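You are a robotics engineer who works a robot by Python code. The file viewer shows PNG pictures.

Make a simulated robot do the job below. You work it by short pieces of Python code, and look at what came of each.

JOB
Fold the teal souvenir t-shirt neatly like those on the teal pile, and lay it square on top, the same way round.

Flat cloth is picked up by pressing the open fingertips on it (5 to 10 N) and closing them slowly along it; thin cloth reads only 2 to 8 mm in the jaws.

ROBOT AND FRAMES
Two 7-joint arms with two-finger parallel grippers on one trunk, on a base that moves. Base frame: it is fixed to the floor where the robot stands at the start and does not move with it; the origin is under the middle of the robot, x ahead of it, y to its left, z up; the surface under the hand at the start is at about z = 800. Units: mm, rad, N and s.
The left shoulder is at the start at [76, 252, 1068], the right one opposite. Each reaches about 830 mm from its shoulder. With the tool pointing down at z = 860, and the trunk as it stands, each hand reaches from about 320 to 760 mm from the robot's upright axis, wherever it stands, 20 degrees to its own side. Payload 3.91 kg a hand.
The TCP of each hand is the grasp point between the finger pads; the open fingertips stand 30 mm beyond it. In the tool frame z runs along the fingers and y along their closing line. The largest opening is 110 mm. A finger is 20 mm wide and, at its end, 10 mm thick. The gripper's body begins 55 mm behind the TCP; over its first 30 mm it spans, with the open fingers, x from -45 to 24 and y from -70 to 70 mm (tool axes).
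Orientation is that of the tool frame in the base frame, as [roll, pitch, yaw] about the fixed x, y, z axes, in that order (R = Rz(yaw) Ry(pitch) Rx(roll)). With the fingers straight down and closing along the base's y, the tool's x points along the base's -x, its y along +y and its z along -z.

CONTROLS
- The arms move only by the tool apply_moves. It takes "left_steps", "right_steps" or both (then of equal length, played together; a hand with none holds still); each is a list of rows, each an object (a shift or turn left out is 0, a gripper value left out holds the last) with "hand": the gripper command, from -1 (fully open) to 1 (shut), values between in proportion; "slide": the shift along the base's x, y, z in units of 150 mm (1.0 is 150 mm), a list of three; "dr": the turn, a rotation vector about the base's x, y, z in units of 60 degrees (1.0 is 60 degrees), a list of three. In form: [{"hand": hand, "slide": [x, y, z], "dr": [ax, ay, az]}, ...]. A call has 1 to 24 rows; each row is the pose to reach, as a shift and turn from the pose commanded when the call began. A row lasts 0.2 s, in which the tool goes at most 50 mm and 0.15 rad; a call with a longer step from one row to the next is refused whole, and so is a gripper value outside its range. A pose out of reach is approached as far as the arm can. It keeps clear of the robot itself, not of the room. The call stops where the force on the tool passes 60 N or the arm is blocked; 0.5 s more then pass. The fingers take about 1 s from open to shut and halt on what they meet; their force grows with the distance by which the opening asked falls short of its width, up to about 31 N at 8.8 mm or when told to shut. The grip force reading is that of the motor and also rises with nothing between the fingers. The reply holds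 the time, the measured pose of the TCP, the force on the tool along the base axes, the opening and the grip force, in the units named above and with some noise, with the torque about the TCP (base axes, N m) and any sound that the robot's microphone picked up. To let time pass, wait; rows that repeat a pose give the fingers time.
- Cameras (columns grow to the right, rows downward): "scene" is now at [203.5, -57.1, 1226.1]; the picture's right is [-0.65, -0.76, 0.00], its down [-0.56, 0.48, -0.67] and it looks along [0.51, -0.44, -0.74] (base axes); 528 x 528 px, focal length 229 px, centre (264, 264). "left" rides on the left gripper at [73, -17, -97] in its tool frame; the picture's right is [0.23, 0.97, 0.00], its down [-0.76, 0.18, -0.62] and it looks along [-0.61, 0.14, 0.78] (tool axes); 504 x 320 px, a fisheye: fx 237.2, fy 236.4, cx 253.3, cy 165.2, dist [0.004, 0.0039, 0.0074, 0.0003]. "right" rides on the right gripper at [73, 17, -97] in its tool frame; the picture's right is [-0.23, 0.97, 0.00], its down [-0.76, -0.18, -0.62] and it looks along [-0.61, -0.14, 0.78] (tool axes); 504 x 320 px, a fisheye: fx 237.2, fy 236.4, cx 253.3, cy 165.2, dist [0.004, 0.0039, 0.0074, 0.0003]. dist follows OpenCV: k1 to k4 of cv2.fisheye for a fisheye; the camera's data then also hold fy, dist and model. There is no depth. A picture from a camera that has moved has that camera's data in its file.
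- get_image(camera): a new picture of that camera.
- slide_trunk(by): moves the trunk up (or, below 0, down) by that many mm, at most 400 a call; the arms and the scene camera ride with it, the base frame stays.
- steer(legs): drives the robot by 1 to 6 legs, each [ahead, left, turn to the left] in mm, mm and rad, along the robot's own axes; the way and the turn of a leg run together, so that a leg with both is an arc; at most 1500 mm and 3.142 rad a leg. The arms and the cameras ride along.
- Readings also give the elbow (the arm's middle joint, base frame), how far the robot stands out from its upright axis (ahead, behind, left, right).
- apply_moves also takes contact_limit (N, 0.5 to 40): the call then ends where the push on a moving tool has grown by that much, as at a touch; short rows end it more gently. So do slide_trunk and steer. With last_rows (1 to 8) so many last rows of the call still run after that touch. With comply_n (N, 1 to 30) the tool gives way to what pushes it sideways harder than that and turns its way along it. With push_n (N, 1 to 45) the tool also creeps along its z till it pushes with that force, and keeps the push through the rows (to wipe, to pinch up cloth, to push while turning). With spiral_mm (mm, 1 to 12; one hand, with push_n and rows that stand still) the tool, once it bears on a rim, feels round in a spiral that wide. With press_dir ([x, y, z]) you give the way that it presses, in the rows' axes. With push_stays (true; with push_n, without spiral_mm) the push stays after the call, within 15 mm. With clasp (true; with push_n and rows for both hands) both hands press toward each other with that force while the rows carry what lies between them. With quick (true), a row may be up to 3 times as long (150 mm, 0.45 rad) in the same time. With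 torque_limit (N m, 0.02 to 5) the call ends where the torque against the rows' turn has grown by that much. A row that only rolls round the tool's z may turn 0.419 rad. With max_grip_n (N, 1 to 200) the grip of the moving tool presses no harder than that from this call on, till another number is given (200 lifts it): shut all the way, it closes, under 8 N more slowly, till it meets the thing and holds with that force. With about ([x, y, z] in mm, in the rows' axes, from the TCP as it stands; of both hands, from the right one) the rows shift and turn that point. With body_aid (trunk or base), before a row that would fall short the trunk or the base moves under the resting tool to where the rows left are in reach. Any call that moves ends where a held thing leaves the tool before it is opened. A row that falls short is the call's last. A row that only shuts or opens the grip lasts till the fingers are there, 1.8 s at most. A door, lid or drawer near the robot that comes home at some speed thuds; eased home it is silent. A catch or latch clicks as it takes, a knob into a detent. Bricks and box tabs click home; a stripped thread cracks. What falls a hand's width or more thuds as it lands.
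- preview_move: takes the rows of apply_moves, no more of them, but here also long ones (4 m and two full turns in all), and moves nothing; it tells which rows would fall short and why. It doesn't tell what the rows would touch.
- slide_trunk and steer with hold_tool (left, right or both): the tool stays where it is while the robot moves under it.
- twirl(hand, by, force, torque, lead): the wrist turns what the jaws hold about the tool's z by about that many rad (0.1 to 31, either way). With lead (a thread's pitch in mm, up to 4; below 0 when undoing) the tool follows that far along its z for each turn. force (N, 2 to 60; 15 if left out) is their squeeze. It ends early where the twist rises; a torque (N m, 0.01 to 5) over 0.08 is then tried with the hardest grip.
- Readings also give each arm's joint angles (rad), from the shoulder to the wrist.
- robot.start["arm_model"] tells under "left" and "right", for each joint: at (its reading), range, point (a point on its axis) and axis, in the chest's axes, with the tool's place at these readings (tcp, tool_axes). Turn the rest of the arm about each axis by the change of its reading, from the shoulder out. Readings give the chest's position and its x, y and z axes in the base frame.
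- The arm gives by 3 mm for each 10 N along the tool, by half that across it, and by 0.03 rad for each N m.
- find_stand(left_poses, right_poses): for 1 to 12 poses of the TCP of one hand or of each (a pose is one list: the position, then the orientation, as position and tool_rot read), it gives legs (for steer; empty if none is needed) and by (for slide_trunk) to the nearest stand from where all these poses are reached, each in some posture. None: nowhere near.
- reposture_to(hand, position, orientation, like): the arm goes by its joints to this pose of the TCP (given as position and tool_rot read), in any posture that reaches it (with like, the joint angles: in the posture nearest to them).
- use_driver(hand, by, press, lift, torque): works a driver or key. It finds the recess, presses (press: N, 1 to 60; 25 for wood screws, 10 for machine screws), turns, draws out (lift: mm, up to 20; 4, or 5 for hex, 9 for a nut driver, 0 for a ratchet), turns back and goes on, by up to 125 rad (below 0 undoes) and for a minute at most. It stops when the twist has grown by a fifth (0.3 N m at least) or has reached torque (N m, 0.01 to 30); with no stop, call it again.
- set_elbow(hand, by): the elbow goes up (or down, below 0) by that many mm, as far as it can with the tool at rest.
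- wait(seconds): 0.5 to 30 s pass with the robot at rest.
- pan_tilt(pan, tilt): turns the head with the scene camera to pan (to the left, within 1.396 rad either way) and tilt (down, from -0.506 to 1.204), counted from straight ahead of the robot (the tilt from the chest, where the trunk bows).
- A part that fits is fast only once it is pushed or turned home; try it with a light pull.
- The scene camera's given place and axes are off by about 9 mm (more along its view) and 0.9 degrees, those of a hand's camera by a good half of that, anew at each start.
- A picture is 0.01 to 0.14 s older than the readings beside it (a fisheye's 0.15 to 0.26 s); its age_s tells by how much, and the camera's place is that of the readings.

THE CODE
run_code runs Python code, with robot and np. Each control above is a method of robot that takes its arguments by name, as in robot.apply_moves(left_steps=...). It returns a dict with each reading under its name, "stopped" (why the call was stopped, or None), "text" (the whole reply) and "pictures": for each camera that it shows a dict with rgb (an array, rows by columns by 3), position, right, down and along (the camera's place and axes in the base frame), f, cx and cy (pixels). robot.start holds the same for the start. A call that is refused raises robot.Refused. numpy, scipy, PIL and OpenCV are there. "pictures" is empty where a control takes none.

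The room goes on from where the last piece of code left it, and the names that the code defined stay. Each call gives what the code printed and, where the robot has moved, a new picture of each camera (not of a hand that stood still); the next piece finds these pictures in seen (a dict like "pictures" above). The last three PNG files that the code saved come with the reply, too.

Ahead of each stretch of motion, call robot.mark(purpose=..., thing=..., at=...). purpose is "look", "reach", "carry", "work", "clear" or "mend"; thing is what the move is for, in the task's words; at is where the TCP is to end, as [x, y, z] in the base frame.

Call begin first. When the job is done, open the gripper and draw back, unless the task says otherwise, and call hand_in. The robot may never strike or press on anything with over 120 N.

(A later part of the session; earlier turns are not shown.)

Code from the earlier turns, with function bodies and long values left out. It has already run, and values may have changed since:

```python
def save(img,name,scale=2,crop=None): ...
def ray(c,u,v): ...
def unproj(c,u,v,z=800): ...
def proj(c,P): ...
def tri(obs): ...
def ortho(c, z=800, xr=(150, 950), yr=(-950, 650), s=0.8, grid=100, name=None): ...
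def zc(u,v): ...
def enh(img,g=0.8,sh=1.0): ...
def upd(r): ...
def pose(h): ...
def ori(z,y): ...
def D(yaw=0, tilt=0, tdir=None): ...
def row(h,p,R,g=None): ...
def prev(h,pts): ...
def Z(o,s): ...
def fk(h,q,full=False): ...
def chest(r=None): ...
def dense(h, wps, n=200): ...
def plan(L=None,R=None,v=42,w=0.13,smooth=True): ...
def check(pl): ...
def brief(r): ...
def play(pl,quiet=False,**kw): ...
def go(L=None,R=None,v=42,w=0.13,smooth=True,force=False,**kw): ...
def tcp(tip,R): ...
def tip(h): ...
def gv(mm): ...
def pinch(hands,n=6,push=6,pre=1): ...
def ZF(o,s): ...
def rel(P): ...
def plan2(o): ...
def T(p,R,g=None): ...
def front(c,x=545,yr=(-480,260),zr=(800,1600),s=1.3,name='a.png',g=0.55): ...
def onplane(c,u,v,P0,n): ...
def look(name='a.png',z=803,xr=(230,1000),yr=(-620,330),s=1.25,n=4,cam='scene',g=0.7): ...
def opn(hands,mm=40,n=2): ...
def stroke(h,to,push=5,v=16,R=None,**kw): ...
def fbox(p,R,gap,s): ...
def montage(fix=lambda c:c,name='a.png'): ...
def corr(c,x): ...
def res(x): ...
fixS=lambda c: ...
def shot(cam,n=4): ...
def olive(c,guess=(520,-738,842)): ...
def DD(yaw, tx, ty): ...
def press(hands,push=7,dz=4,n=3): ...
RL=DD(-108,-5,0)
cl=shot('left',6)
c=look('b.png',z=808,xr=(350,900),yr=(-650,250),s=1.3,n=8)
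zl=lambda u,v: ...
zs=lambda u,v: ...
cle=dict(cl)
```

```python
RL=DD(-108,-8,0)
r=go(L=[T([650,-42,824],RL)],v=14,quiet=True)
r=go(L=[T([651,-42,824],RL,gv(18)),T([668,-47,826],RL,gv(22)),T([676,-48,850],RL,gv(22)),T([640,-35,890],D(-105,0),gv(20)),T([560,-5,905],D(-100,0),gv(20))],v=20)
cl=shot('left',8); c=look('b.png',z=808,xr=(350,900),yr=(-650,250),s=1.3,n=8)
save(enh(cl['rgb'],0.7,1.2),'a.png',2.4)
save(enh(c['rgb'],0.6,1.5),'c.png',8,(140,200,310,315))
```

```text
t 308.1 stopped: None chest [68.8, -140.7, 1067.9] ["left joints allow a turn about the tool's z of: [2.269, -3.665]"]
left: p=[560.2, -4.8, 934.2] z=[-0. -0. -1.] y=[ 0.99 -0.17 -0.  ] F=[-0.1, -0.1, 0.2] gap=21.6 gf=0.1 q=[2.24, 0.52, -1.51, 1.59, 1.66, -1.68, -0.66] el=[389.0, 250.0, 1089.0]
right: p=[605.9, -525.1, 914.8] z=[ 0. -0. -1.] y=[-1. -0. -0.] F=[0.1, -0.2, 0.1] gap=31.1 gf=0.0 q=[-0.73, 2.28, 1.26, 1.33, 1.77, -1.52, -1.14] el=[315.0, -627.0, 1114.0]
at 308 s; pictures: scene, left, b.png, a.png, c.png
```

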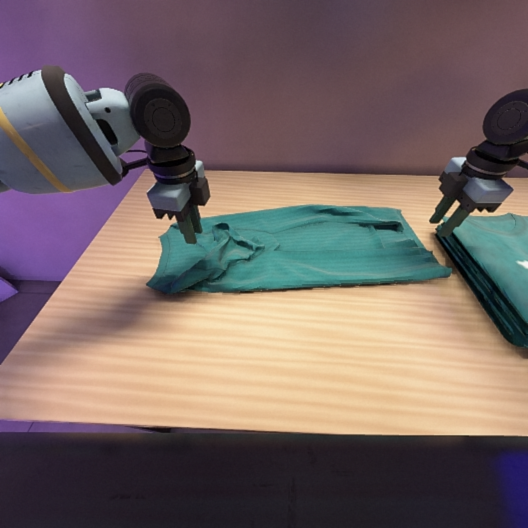

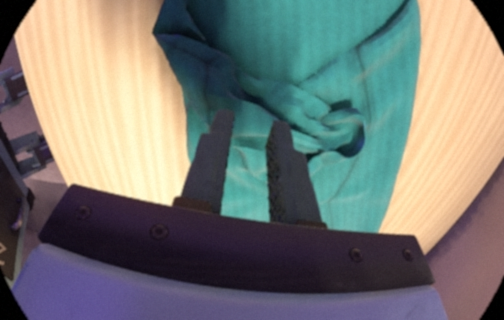

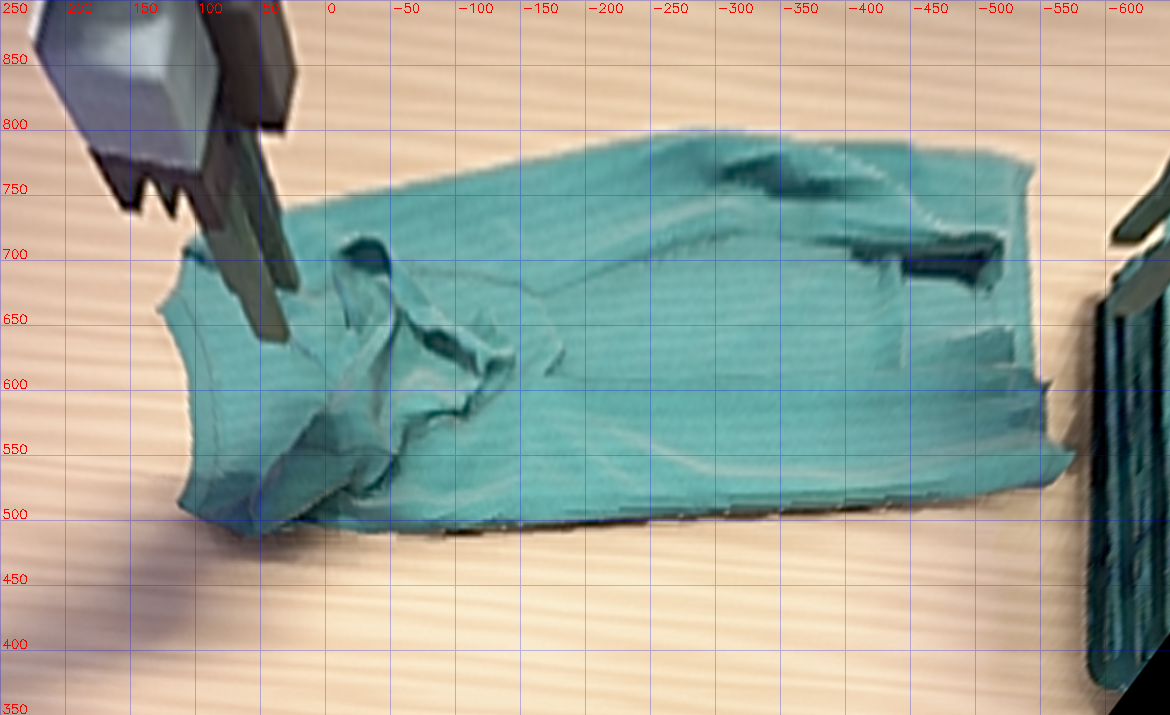

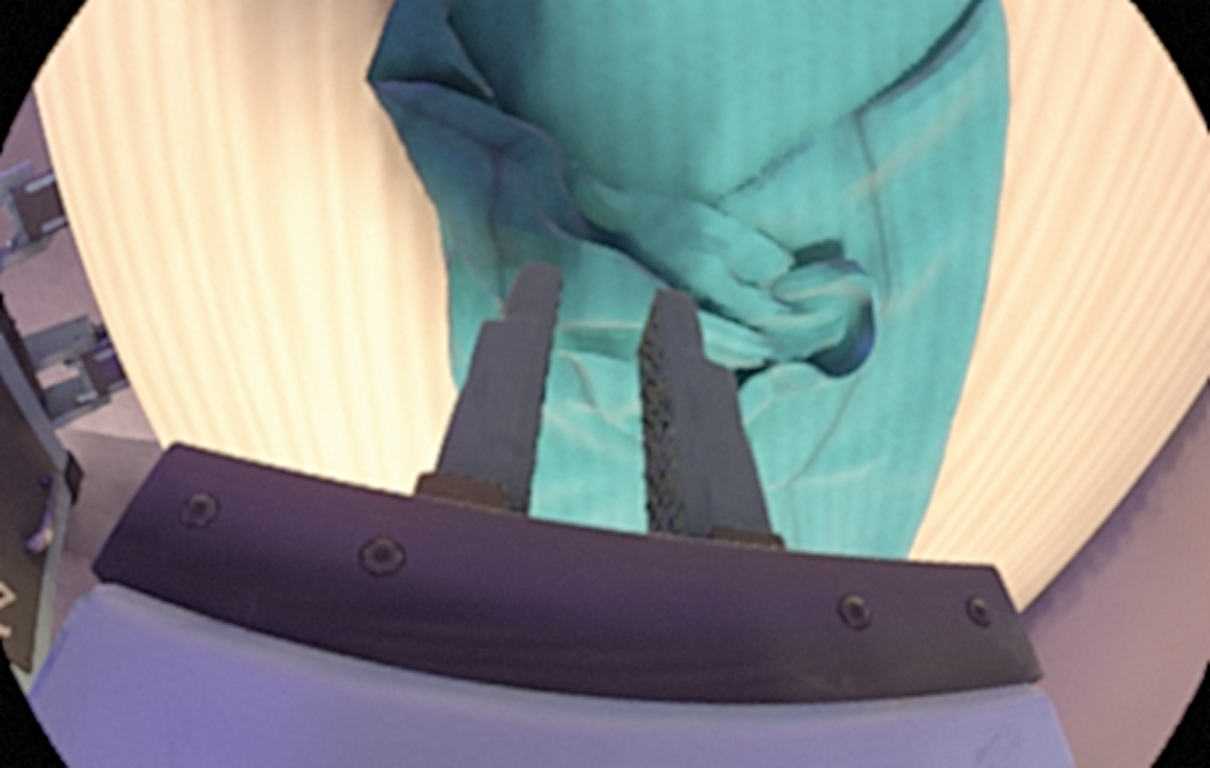

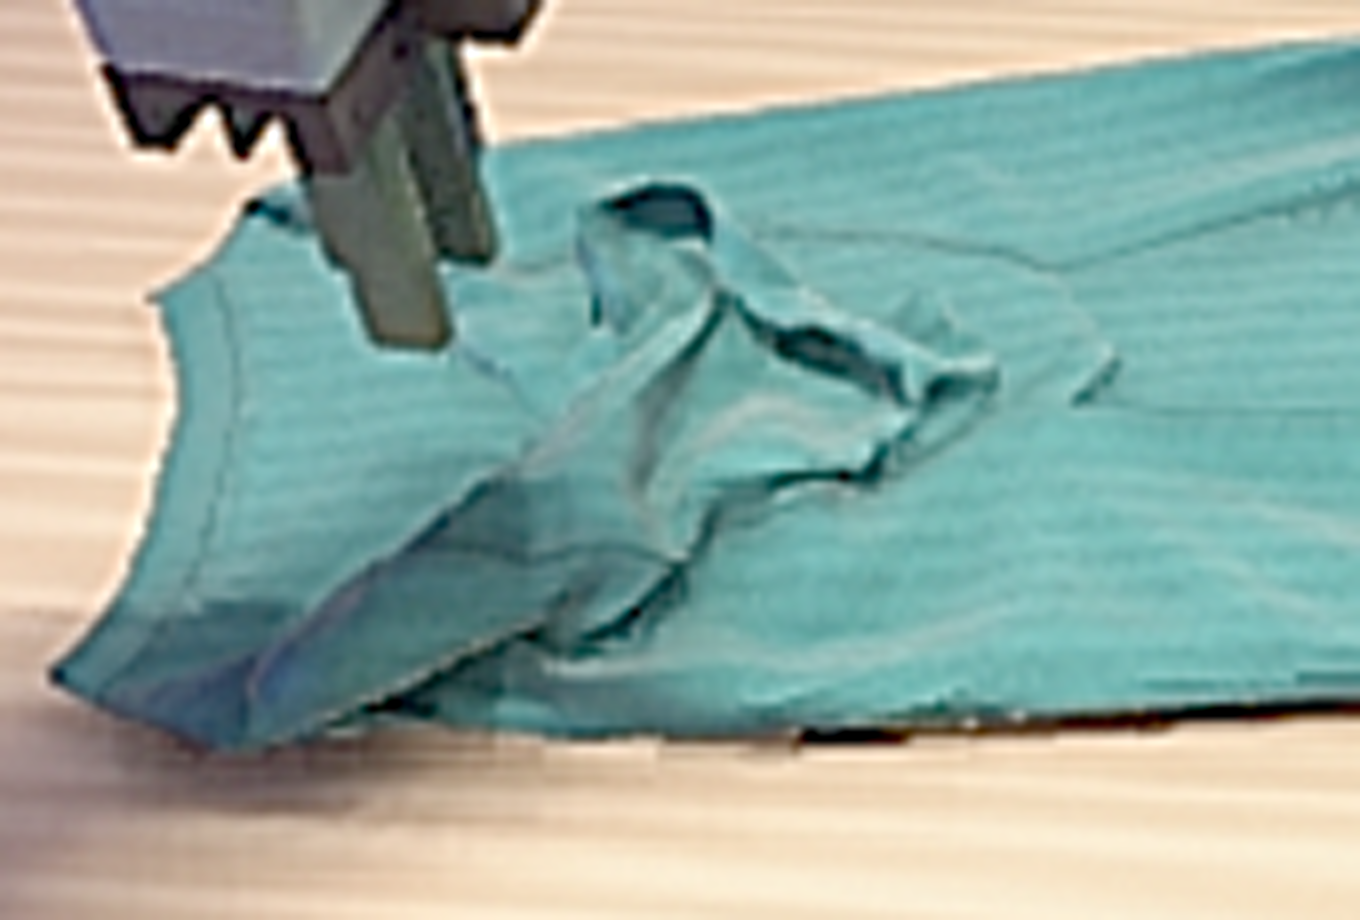

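```python
cle=dict(cl); cle['rgb']=enh(cl['rgb'],0.7,1.5)
ortho(cle,828,(440,760),(-200,130),3.2,50,'a.png')
for a,b in (((370,78),(232,748)),((497,152),(425,545)),((870,330),(660,185)),((775,290),(595,320)),((735,378),(720,295)),((556,328),(680,562)),((862,112),(425,300))):
    print(a,b,tri([zl(*a),zs(*b)]))
save(enh(cl['rgb'],0.7,1.5),'b.png',5,(140,0,390,200))
```

```text
(370, 78) (232, 748) (array([473.1,  47.5, 829.1]), array([1.4, 1.4]))
(497, 152) (425, 545) (array([525.1,  13.6, 838.9]), array([8.9, 8.9]))
(870, 330) (660, 185) (array([672.9, -40.4, 841.2]), array([1.3, 1.3]))
(775, 290) (595, 320) (array([625.8, -26.9, 833. ]), array([2.9, 2.9]))
(735, 378) (720, 295) (array([616.1, -64.8, 847.3]), array([1.2, 1.2]))
(556, 328) (680, 562) (array([539.5, -59. , 821.5]), array([1.4, 1.4]))
(862, 112) (425, 300) (array([664. ,  42.2, 800.6]), array([1.9, 1.9]))
at 308 s; pictures: a.png, b.png
```

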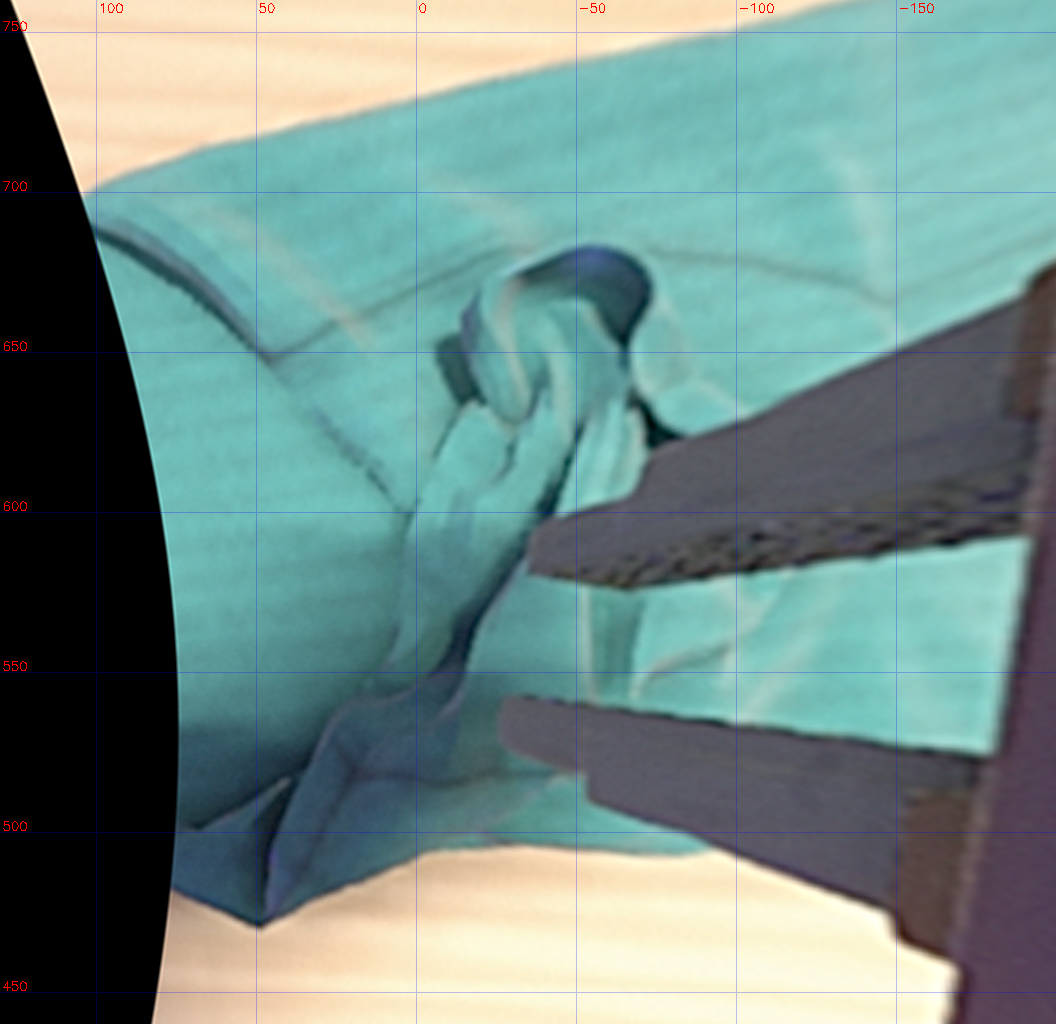

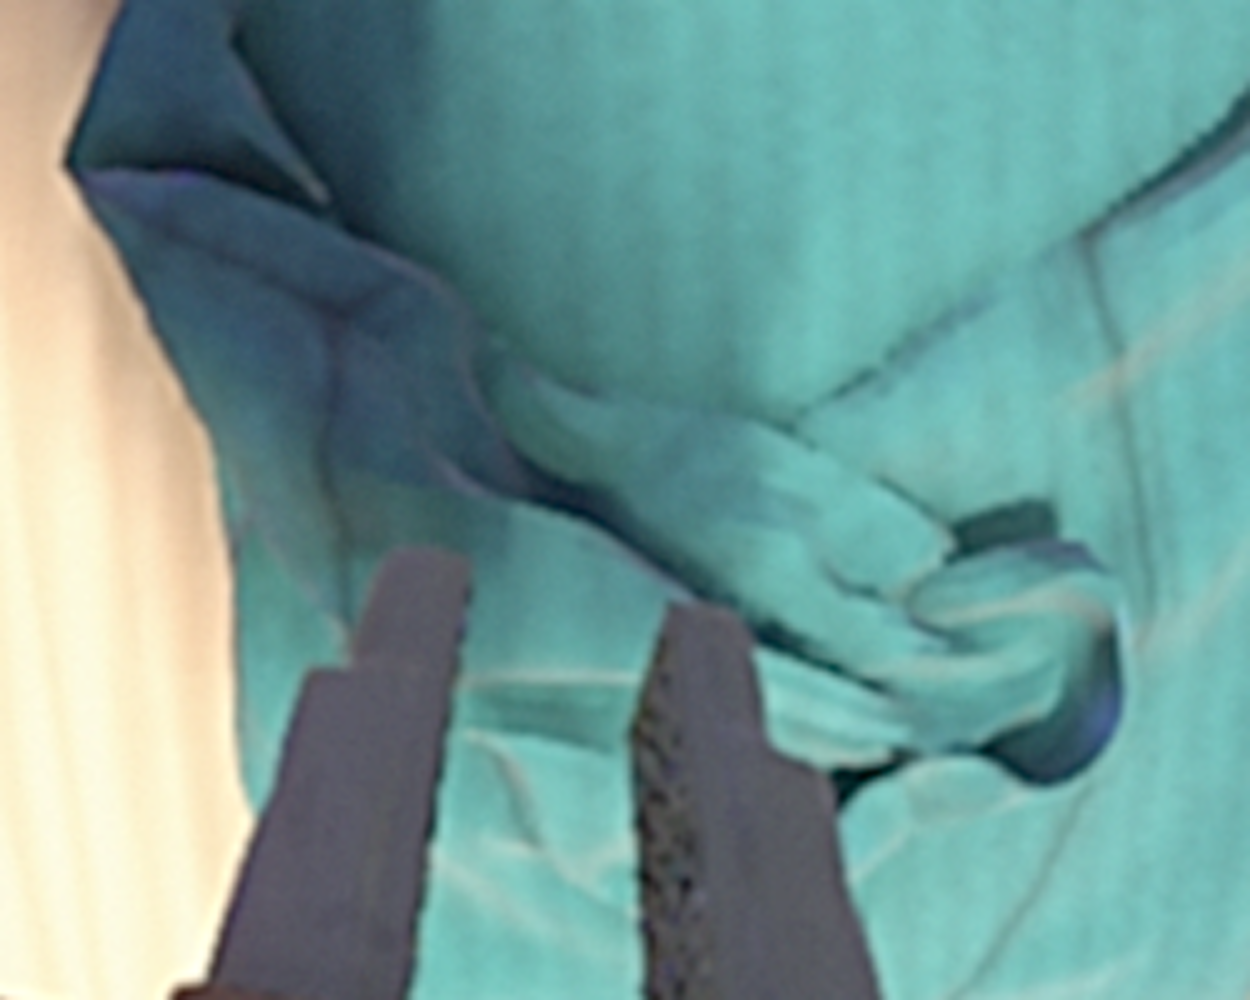

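```python
robot.mark(purpose='mend',thing='near sleeve cuff of the teal t-shirt',at=[675,-5,934])
r=upd(robot.steer(legs=[[115,0,0]])); brief(r)
print(r['text'][:900])
cl=shot('left',8); c=look('b.png',z=808,xr=(350,900),yr=(-650,250),s=1.3,n=8)
save(enh(cl['rgb'],0.7,1.5),'a.png',5,(140,0,390,200))
save(c['rgb'],'c.png',2)
```

```text
t 309.7 stopped: None chest [184.2, -141.0, 1067.9] []
left: p=[675.5, -4.2, 933.9] z=[-0. -0. -1.] y=[ 0.99 -0.17 -0.  ] F=[-0.1, 0.0, 0.2] gap=21.6 gf=0.0 q=[2.24, 0.52, -1.51, 1.59, 1.66, -1.68, -0.67] el=[503.0, 250.0, 1089.0]
right: p=[722.1, -524.2, 914.3] z=[ 0. -0. -1.] y=[-1.   -0.01 -0.  ] F=[0.2, 0.2, -0.1] gap=31.1 gf=0.1 q=[-0.73, 2.28, 1.26, 1.33, 1.77, -1.52, -1.14] el=[431.0, -627.0, 1114.0]
time_s: 309.7
left_position: [675.5, -4.2, 933.9]
left_tool_rot: [-3.14, 0.002, 1.4]
left_contact_force: [-0.1, 0.0, 0.2]
left_moment: [0.01, -0.04, 0.0]
left_finger_gap: 21.6
left_finger_force: 0.0
left_joint angles: [2.238, 0.524, -1.511, 1.587, 1.66, -1.677, -0.667]
left_elbow: [503.0, 250.1, 1088.8]
right_position: [722.1, -524.2, 914.3]
right_tool_rot: [3.142, -0.003, -1.565]
right_contact_force: [0.2, 0.2, -0.1]
right_moment: [-0.01, 0.04, 0.02]
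right_finger_gap: 31.1
right_finger_force: 0.1
right_joint angles: [-0.726, 2.283, 1.264, 1.333, 1.766, -1.524, -1.138]
right_elbow: [431.1, -627.0, 1114.0]
trunk travel left (down, up): [-320.0, 195.0]
robot x, y, heading: [122.7, -140.7, 0.001]
stands out: [660.0, 310.0, 460.0, 560.0]
chest position: [184.2, -141.0, 1067.9]
chest axes: [[0.8425, -0.0034, -0.5387], [0.0041, 1.0, 0.0], [0.5387, -0.0022, 0.8425]]
head pan, tilt: [0.0, 0.88]
at 310 s; pictures: scene, right, left, b.png, a.png, c.png
```

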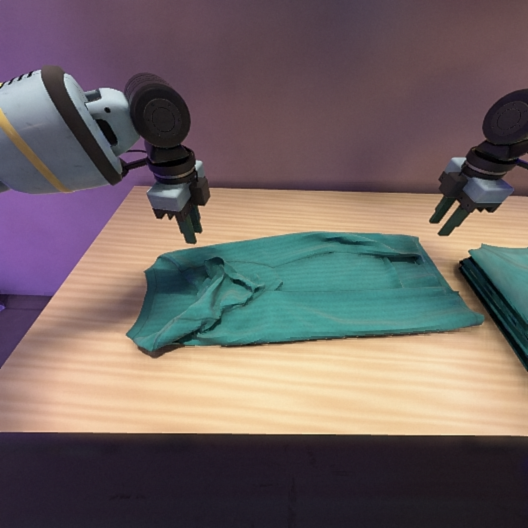

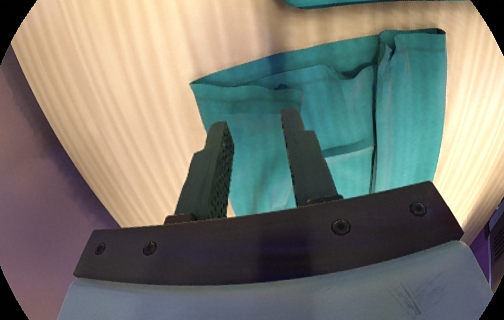

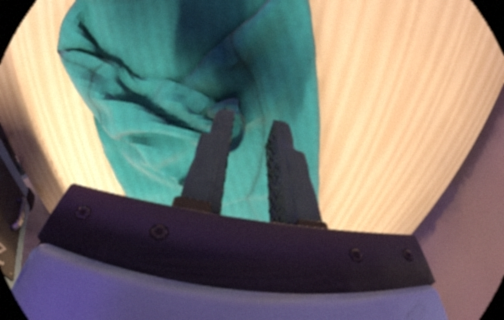

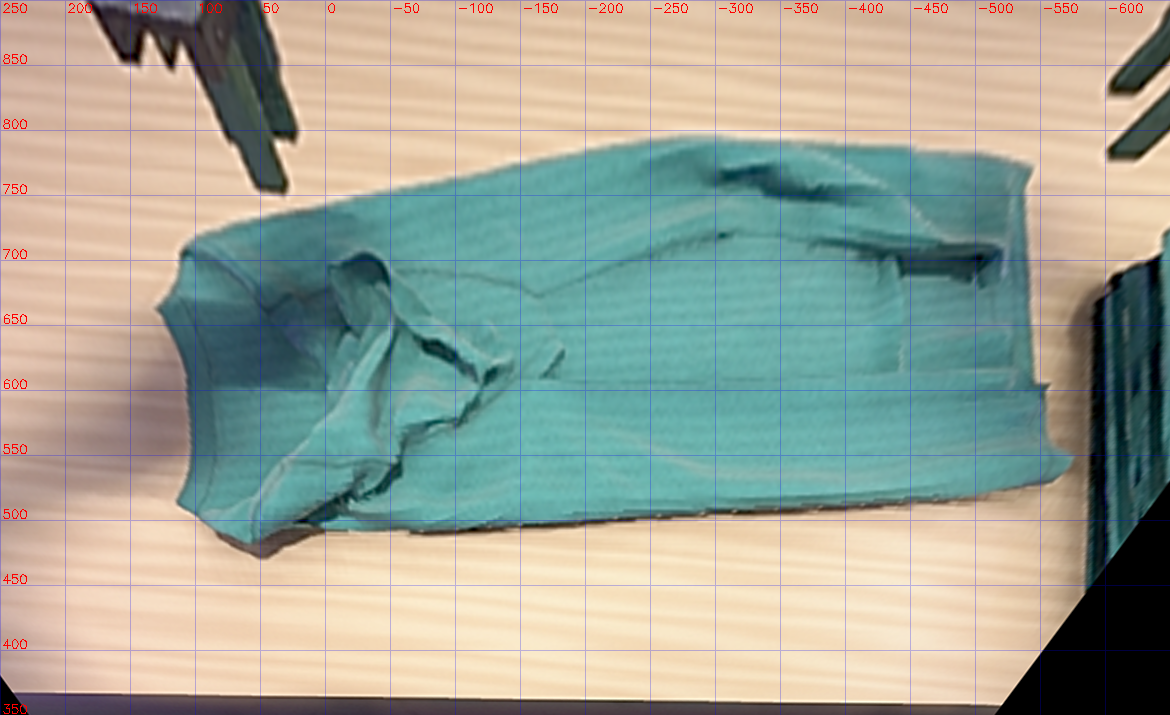

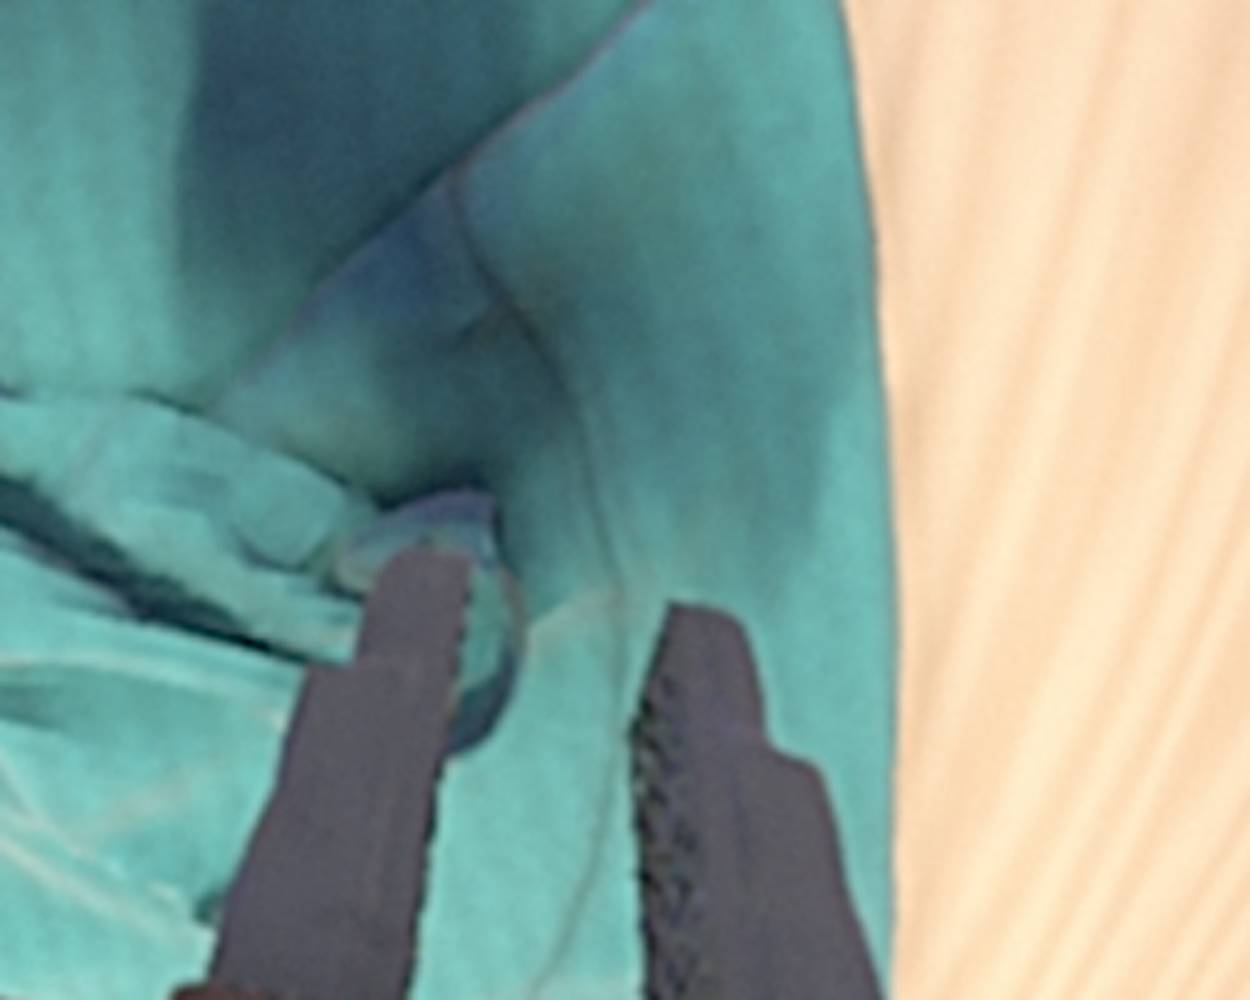

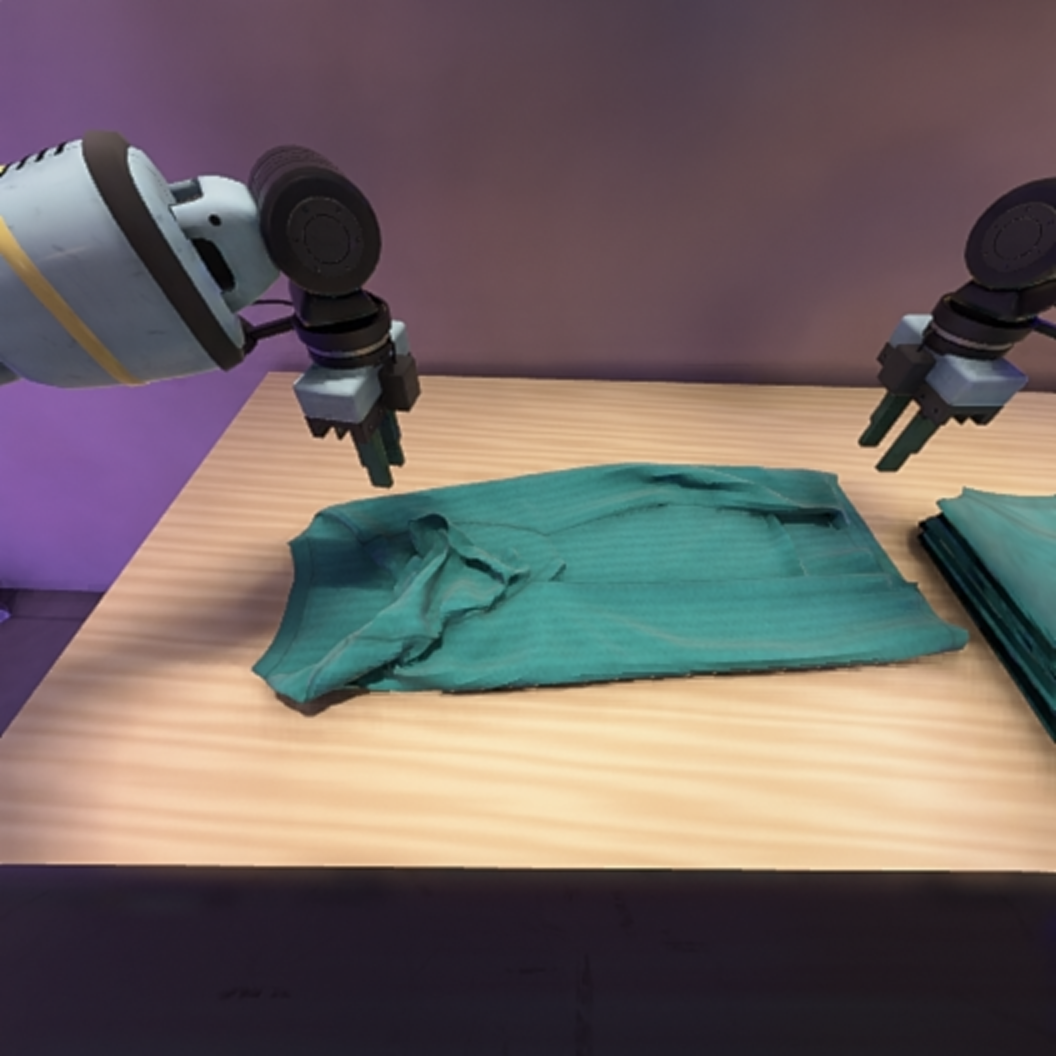

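```python
cl_prev=cle.copy()  # earlier left view (camera data kept)
z1=lambda u,v:(cl_prev,140+u/5,v/5); z2=lambda u,v:(cl,140+u/5,v/5)
for a,b in (((1085,548),(492,492)),((910,608),(332,565)),((1122,690),(524,630)),((1045,785),(450,752)),((800,418),(215,410)),((1090,240),(457,175))):
    print(a,b,tri([z1(*a),z2(*b)]))
save(enh(c['rgb'],0.6,1.5),'c.png',14,(185,245,275,315))
save(enh(cl['rgb'],0.7,1.5),'a.png',14,(190,80,260,160))
save(cl_prev['rgb'],'b.png',14,(300,90,380,170))
```

```text
(1085, 548) (492, 492) (array([662. , -13.6, 830. ]), array([0.9, 0.9]))
(910, 608) (332, 565) (array([630.7, -33.3, 823.6]), array([1.4, 1.4]))
(1122, 690) (524, 630) (array([669.1, -33.4, 848.2]), array([2., 2.]))
(1045, 785) (450, 752) (array([656.6, -54.9, 853.7]), array([0.5, 0.5]))
(800, 418) (215, 410) (array([605.5,  -3.2, 809.1]), array([1.3, 1.3]))
(1090, 240) (457, 175) (array([653.4,  43.8, 818.4]), array([0.2, 0.2]))
at 310 s; pictures: c.png, a.png, b.png
```

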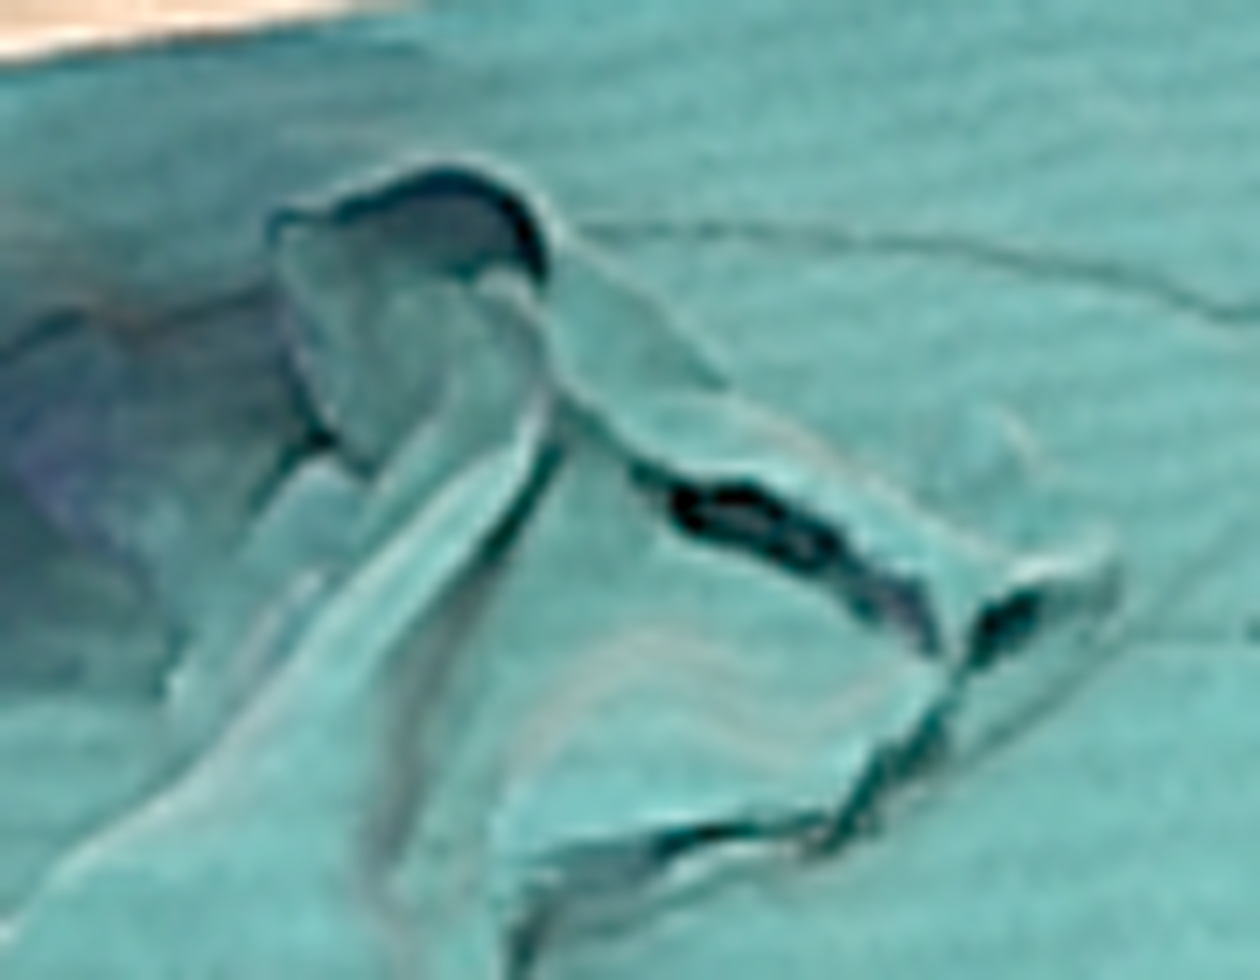

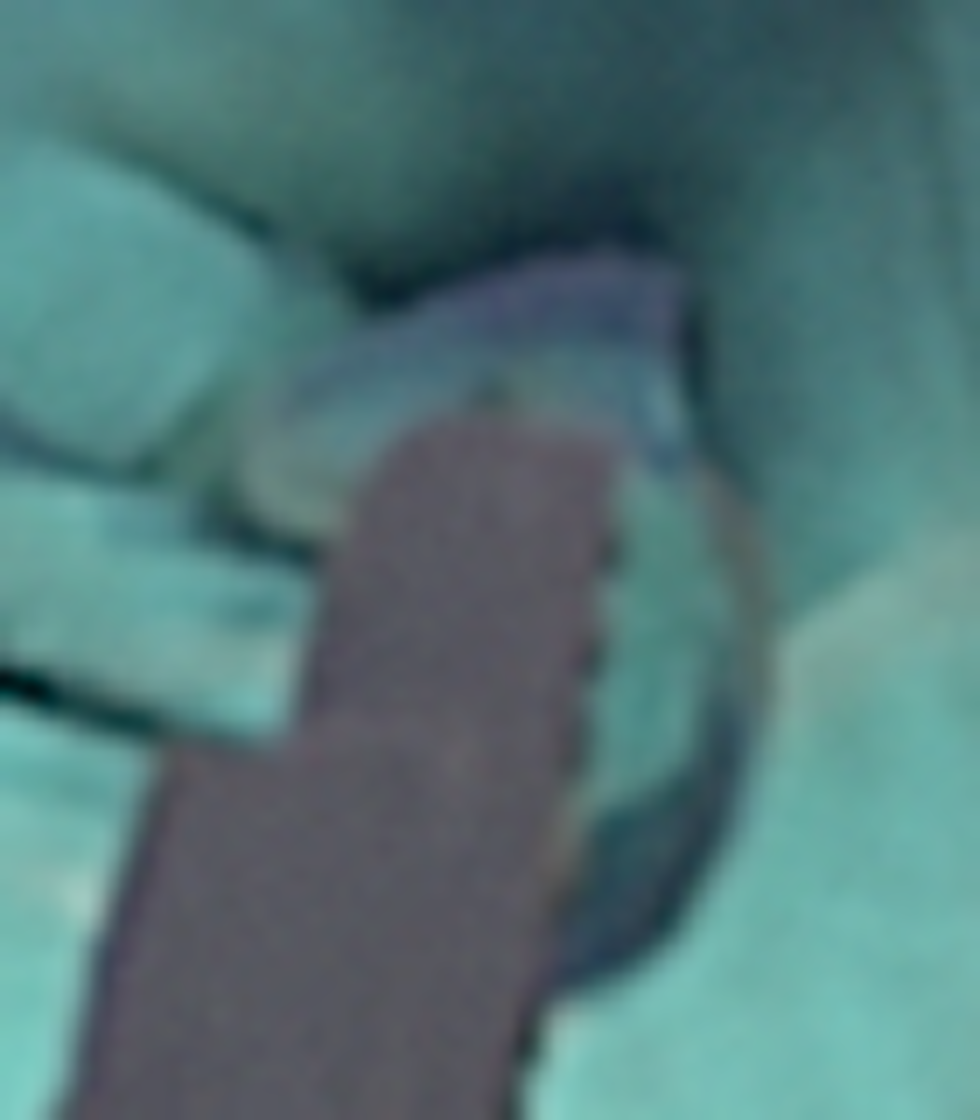

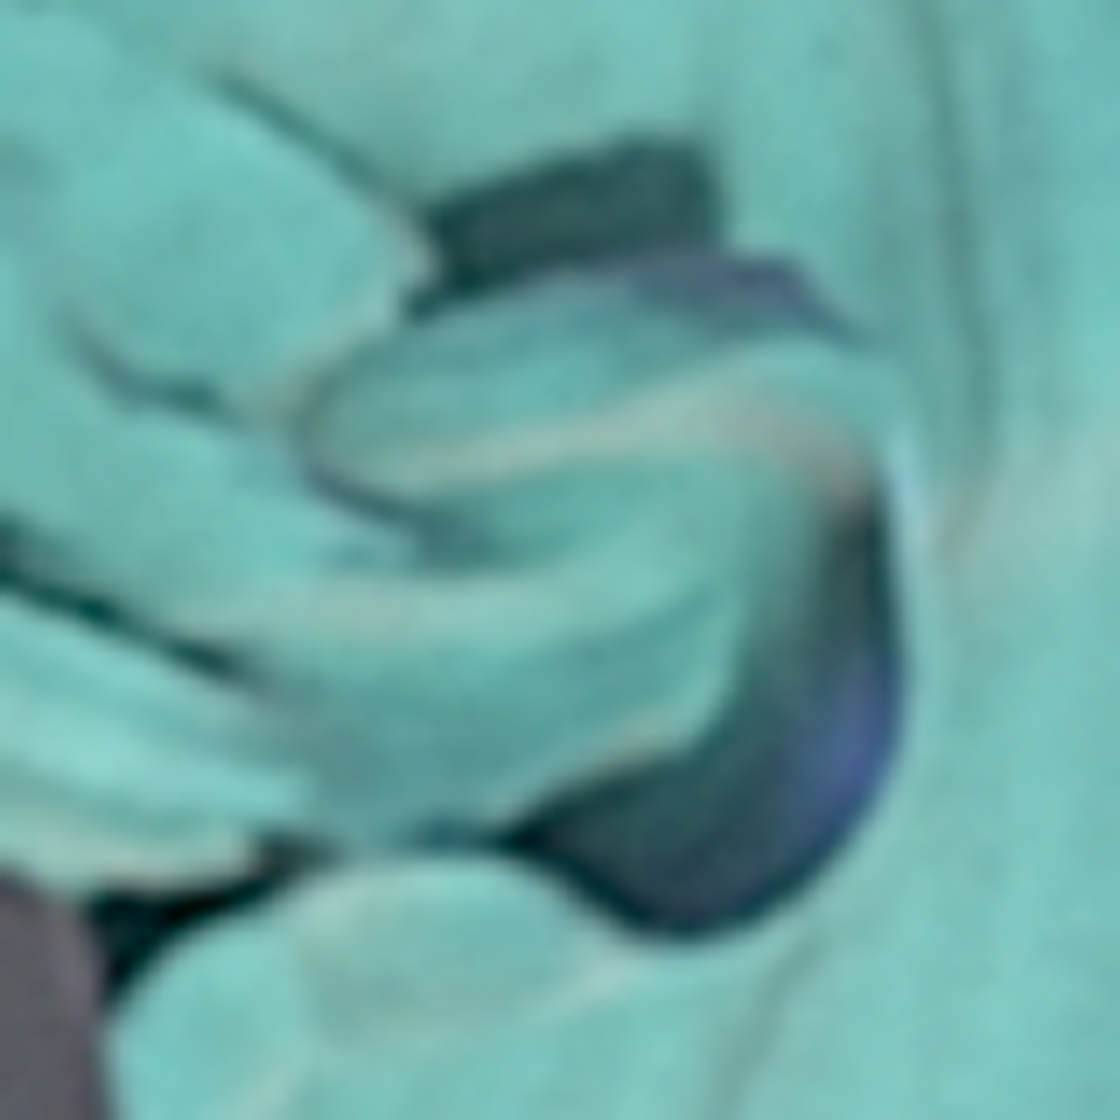

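```python
robot.mark(purpose='mend',thing='near sleeve cuff of the teal t-shirt',at=[664,-22,851])
RL=D(-95,0)
r=go(L=[T([666,-21,868],RL,gv(38)),T([664,-22,821],RL,gv(38))],v=20)
cl=shot('left',6); c=shot('scene',6)
save(enh(cl['rgb'],0.7,1.2),'a.png',6,(160,40,350,200))
save(enh(c['rgb'],0.6,1.5),'c.png',10,(165,225,285,325))
```

```text
t 311.3 stopped: None chest [183.9, -141.0, 1067.7] ["left joints allow a turn about the tool's z of: [2.443, -3.491]"]
left: p=[663.8, -21.8, 851.5] z=[-0.  0. -1.] y=[ 1.   -0.09 -0.  ] F=[0.0, 0.0, 0.2] gap=37.5 gf=0.1 q=[2.12, 0.51, -1.58, 1.64, 1.55, -1.55, -0.52] el=[508.0, 245.0, 1049.0]
right: p=[721.8, -524.3, 915.2] z=[ 0. -0. -1.] y=[-1.   -0.01 -0.  ] F=[0.0, 0.0, 0.0] gap=31.1 gf=0.3 q=[-0.72, 2.28, 1.26, 1.33, 1.77, -1.52, -1.14] el=[431.0, -627.0, 1114.0]
at 312 s; pictures: scene, left, a.png, c.png
```

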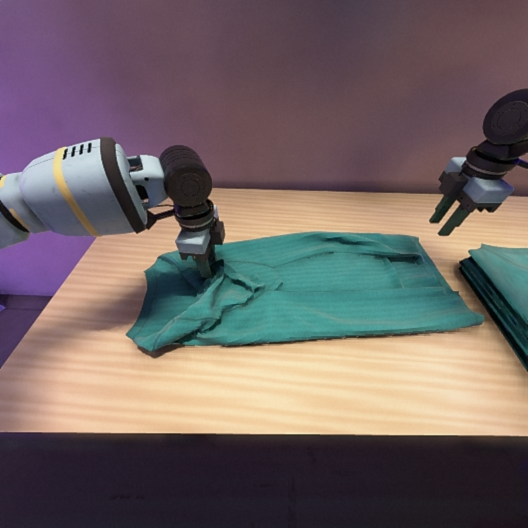

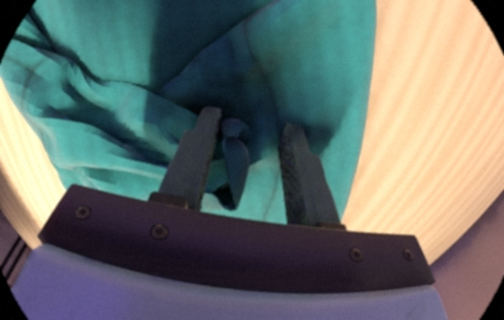

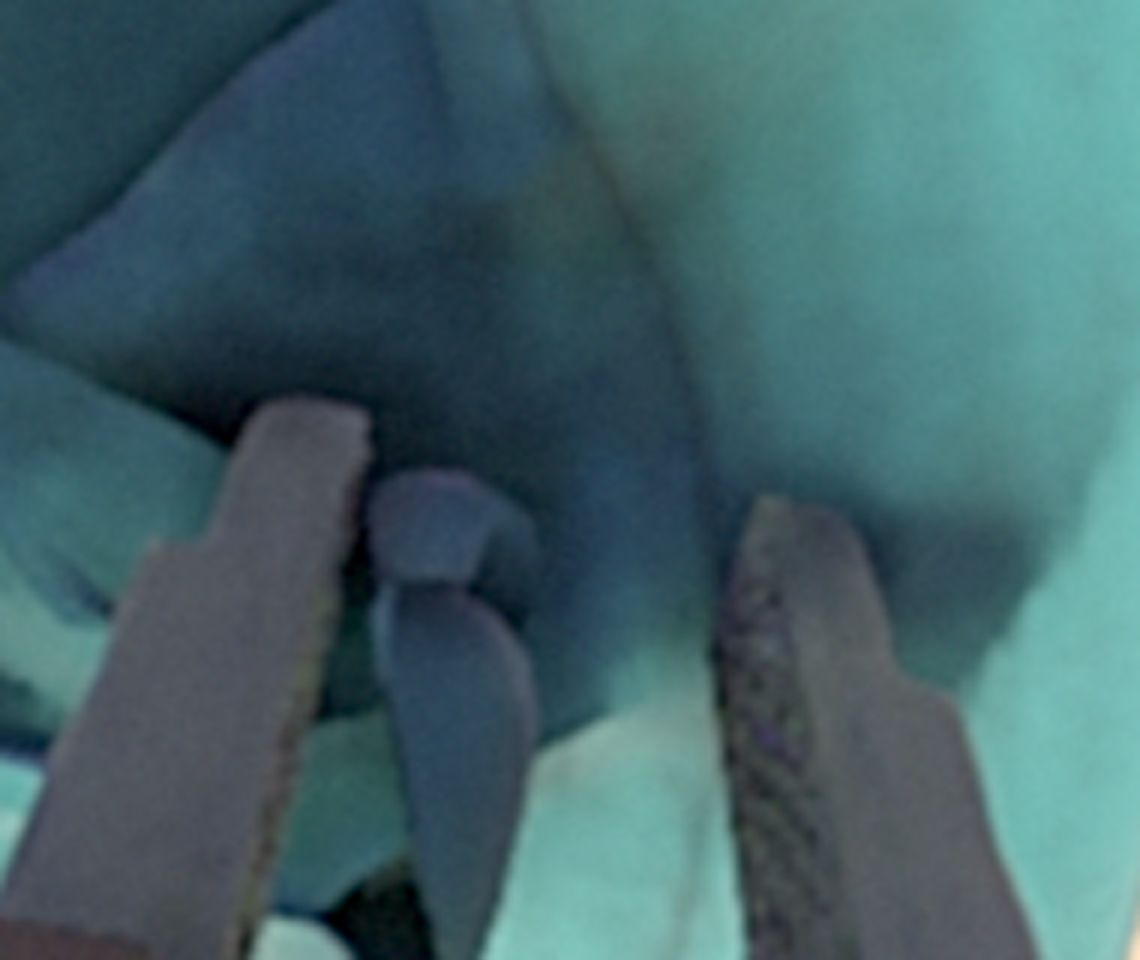

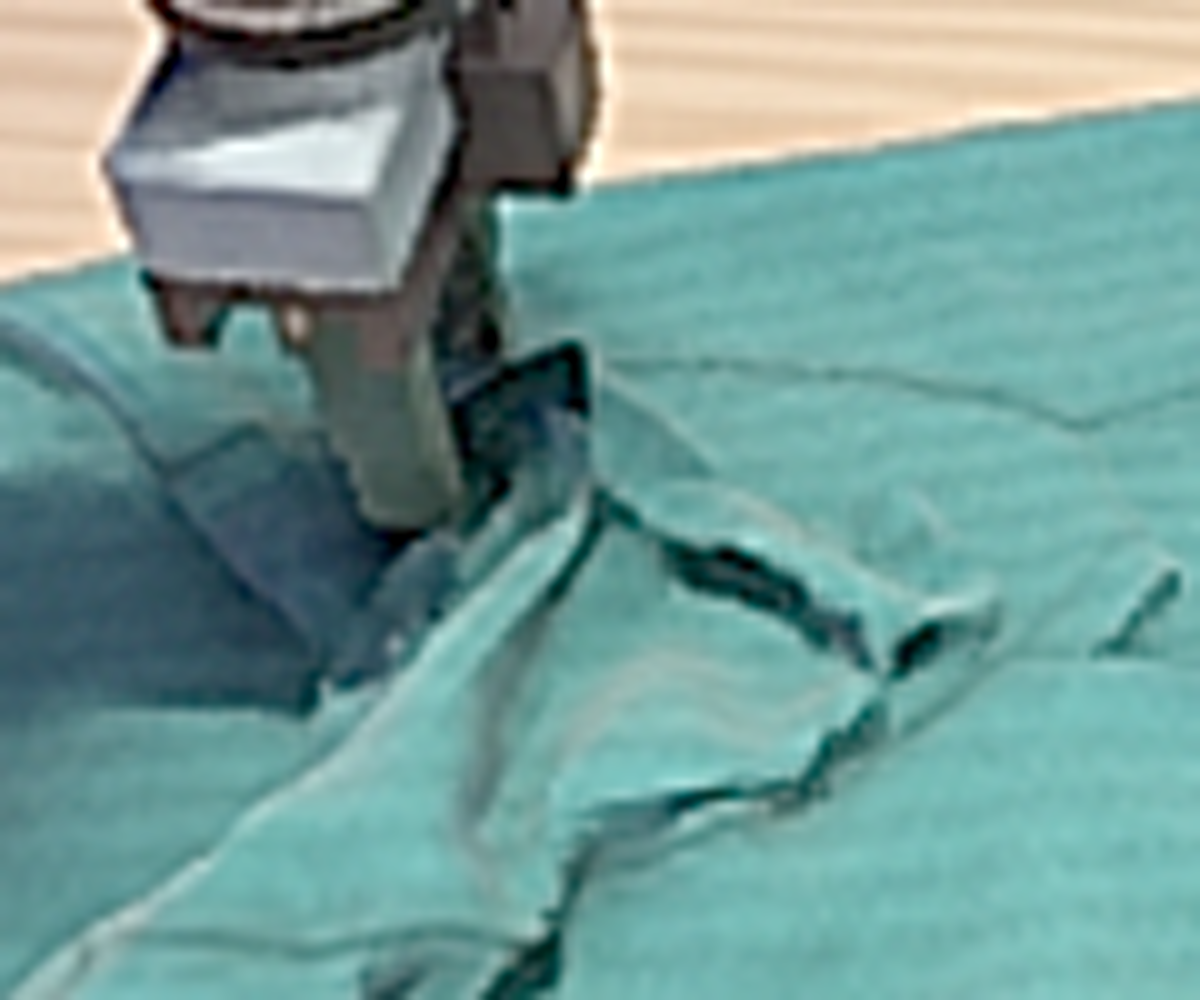

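```python
r=pinch(['left'],n=4,push=None,pre=0)
r=go(L=[T([652,-32,870],RL),T([610,-55,945],D(-95,0)),T([545,-78,1000],D(-92,0))],v=30)
cl=shot('left',6); c=shot('scene',6)
save(enh(cl['rgb'],0.7,1.2),'a.png',2.4)
save(enh(c['rgb'],0.6,1.2),'c.png',3.4,(90,150,500,400))
```

```text
t 313.5 stopped: None chest [183.9, -141.0, 1067.7] ["left joints allow a turn about the tool's z of: [2.443, -3.491]"]
left: p=[663.6, -21.8, 851.7] z=[-0.  0. -1.] y=[ 1.   -0.09 -0.  ] F=[0.0, 0.0, 0.1] gap=2.7 gf=25.7 q=[2.12, 0.51, -1.58, 1.64, 1.55, -1.55, -0.52] el=[508.0, 245.0, 1050.0]
right: p=[721.8, -524.3, 915.2] z=[ 0. -0. -1.] y=[-1.   -0.01 -0.  ] F=[-0.1, 0.0, -0.1] gap=31.1 gf=0.2 q=[-0.72, 2.28, 1.26, 1.33, 1.77, -1.52, -1.14] el=[431.0, -627.0, 1114.0]
t 315.8 stopped: None chest [183.9, -141.0, 1067.7] ["left joints allow a turn about the tool's z of: [2.967, -3.316]"]
left: p=[545.1, -78.2, 1030.4] z=[ 0.  0. -1.] y=[ 1.   -0.03  0.  ] F=[0.3, 0.2, -0.2] gap=2.7 gf=25.6 q=[2.42, 0.42, -1.38, 1.89, 1.92, -1.77, -0.08] el=[504.0, 219.0, 1149.0]
right: p=[721.8, -524.3, 915.0] z=[ 0. -0. -1.] y=[-1.   -0.01 -0.  ] F=[0.0, 0.0, 0.4] gap=31.1 gf=0.0 q=[-0.72, 2.28, 1.26, 1.33, 1.77, -1.52, -1.14] el=[431.0, -627.0, 1114.0]
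at 317 s; pictures: scene, left, a.png, c.png
```

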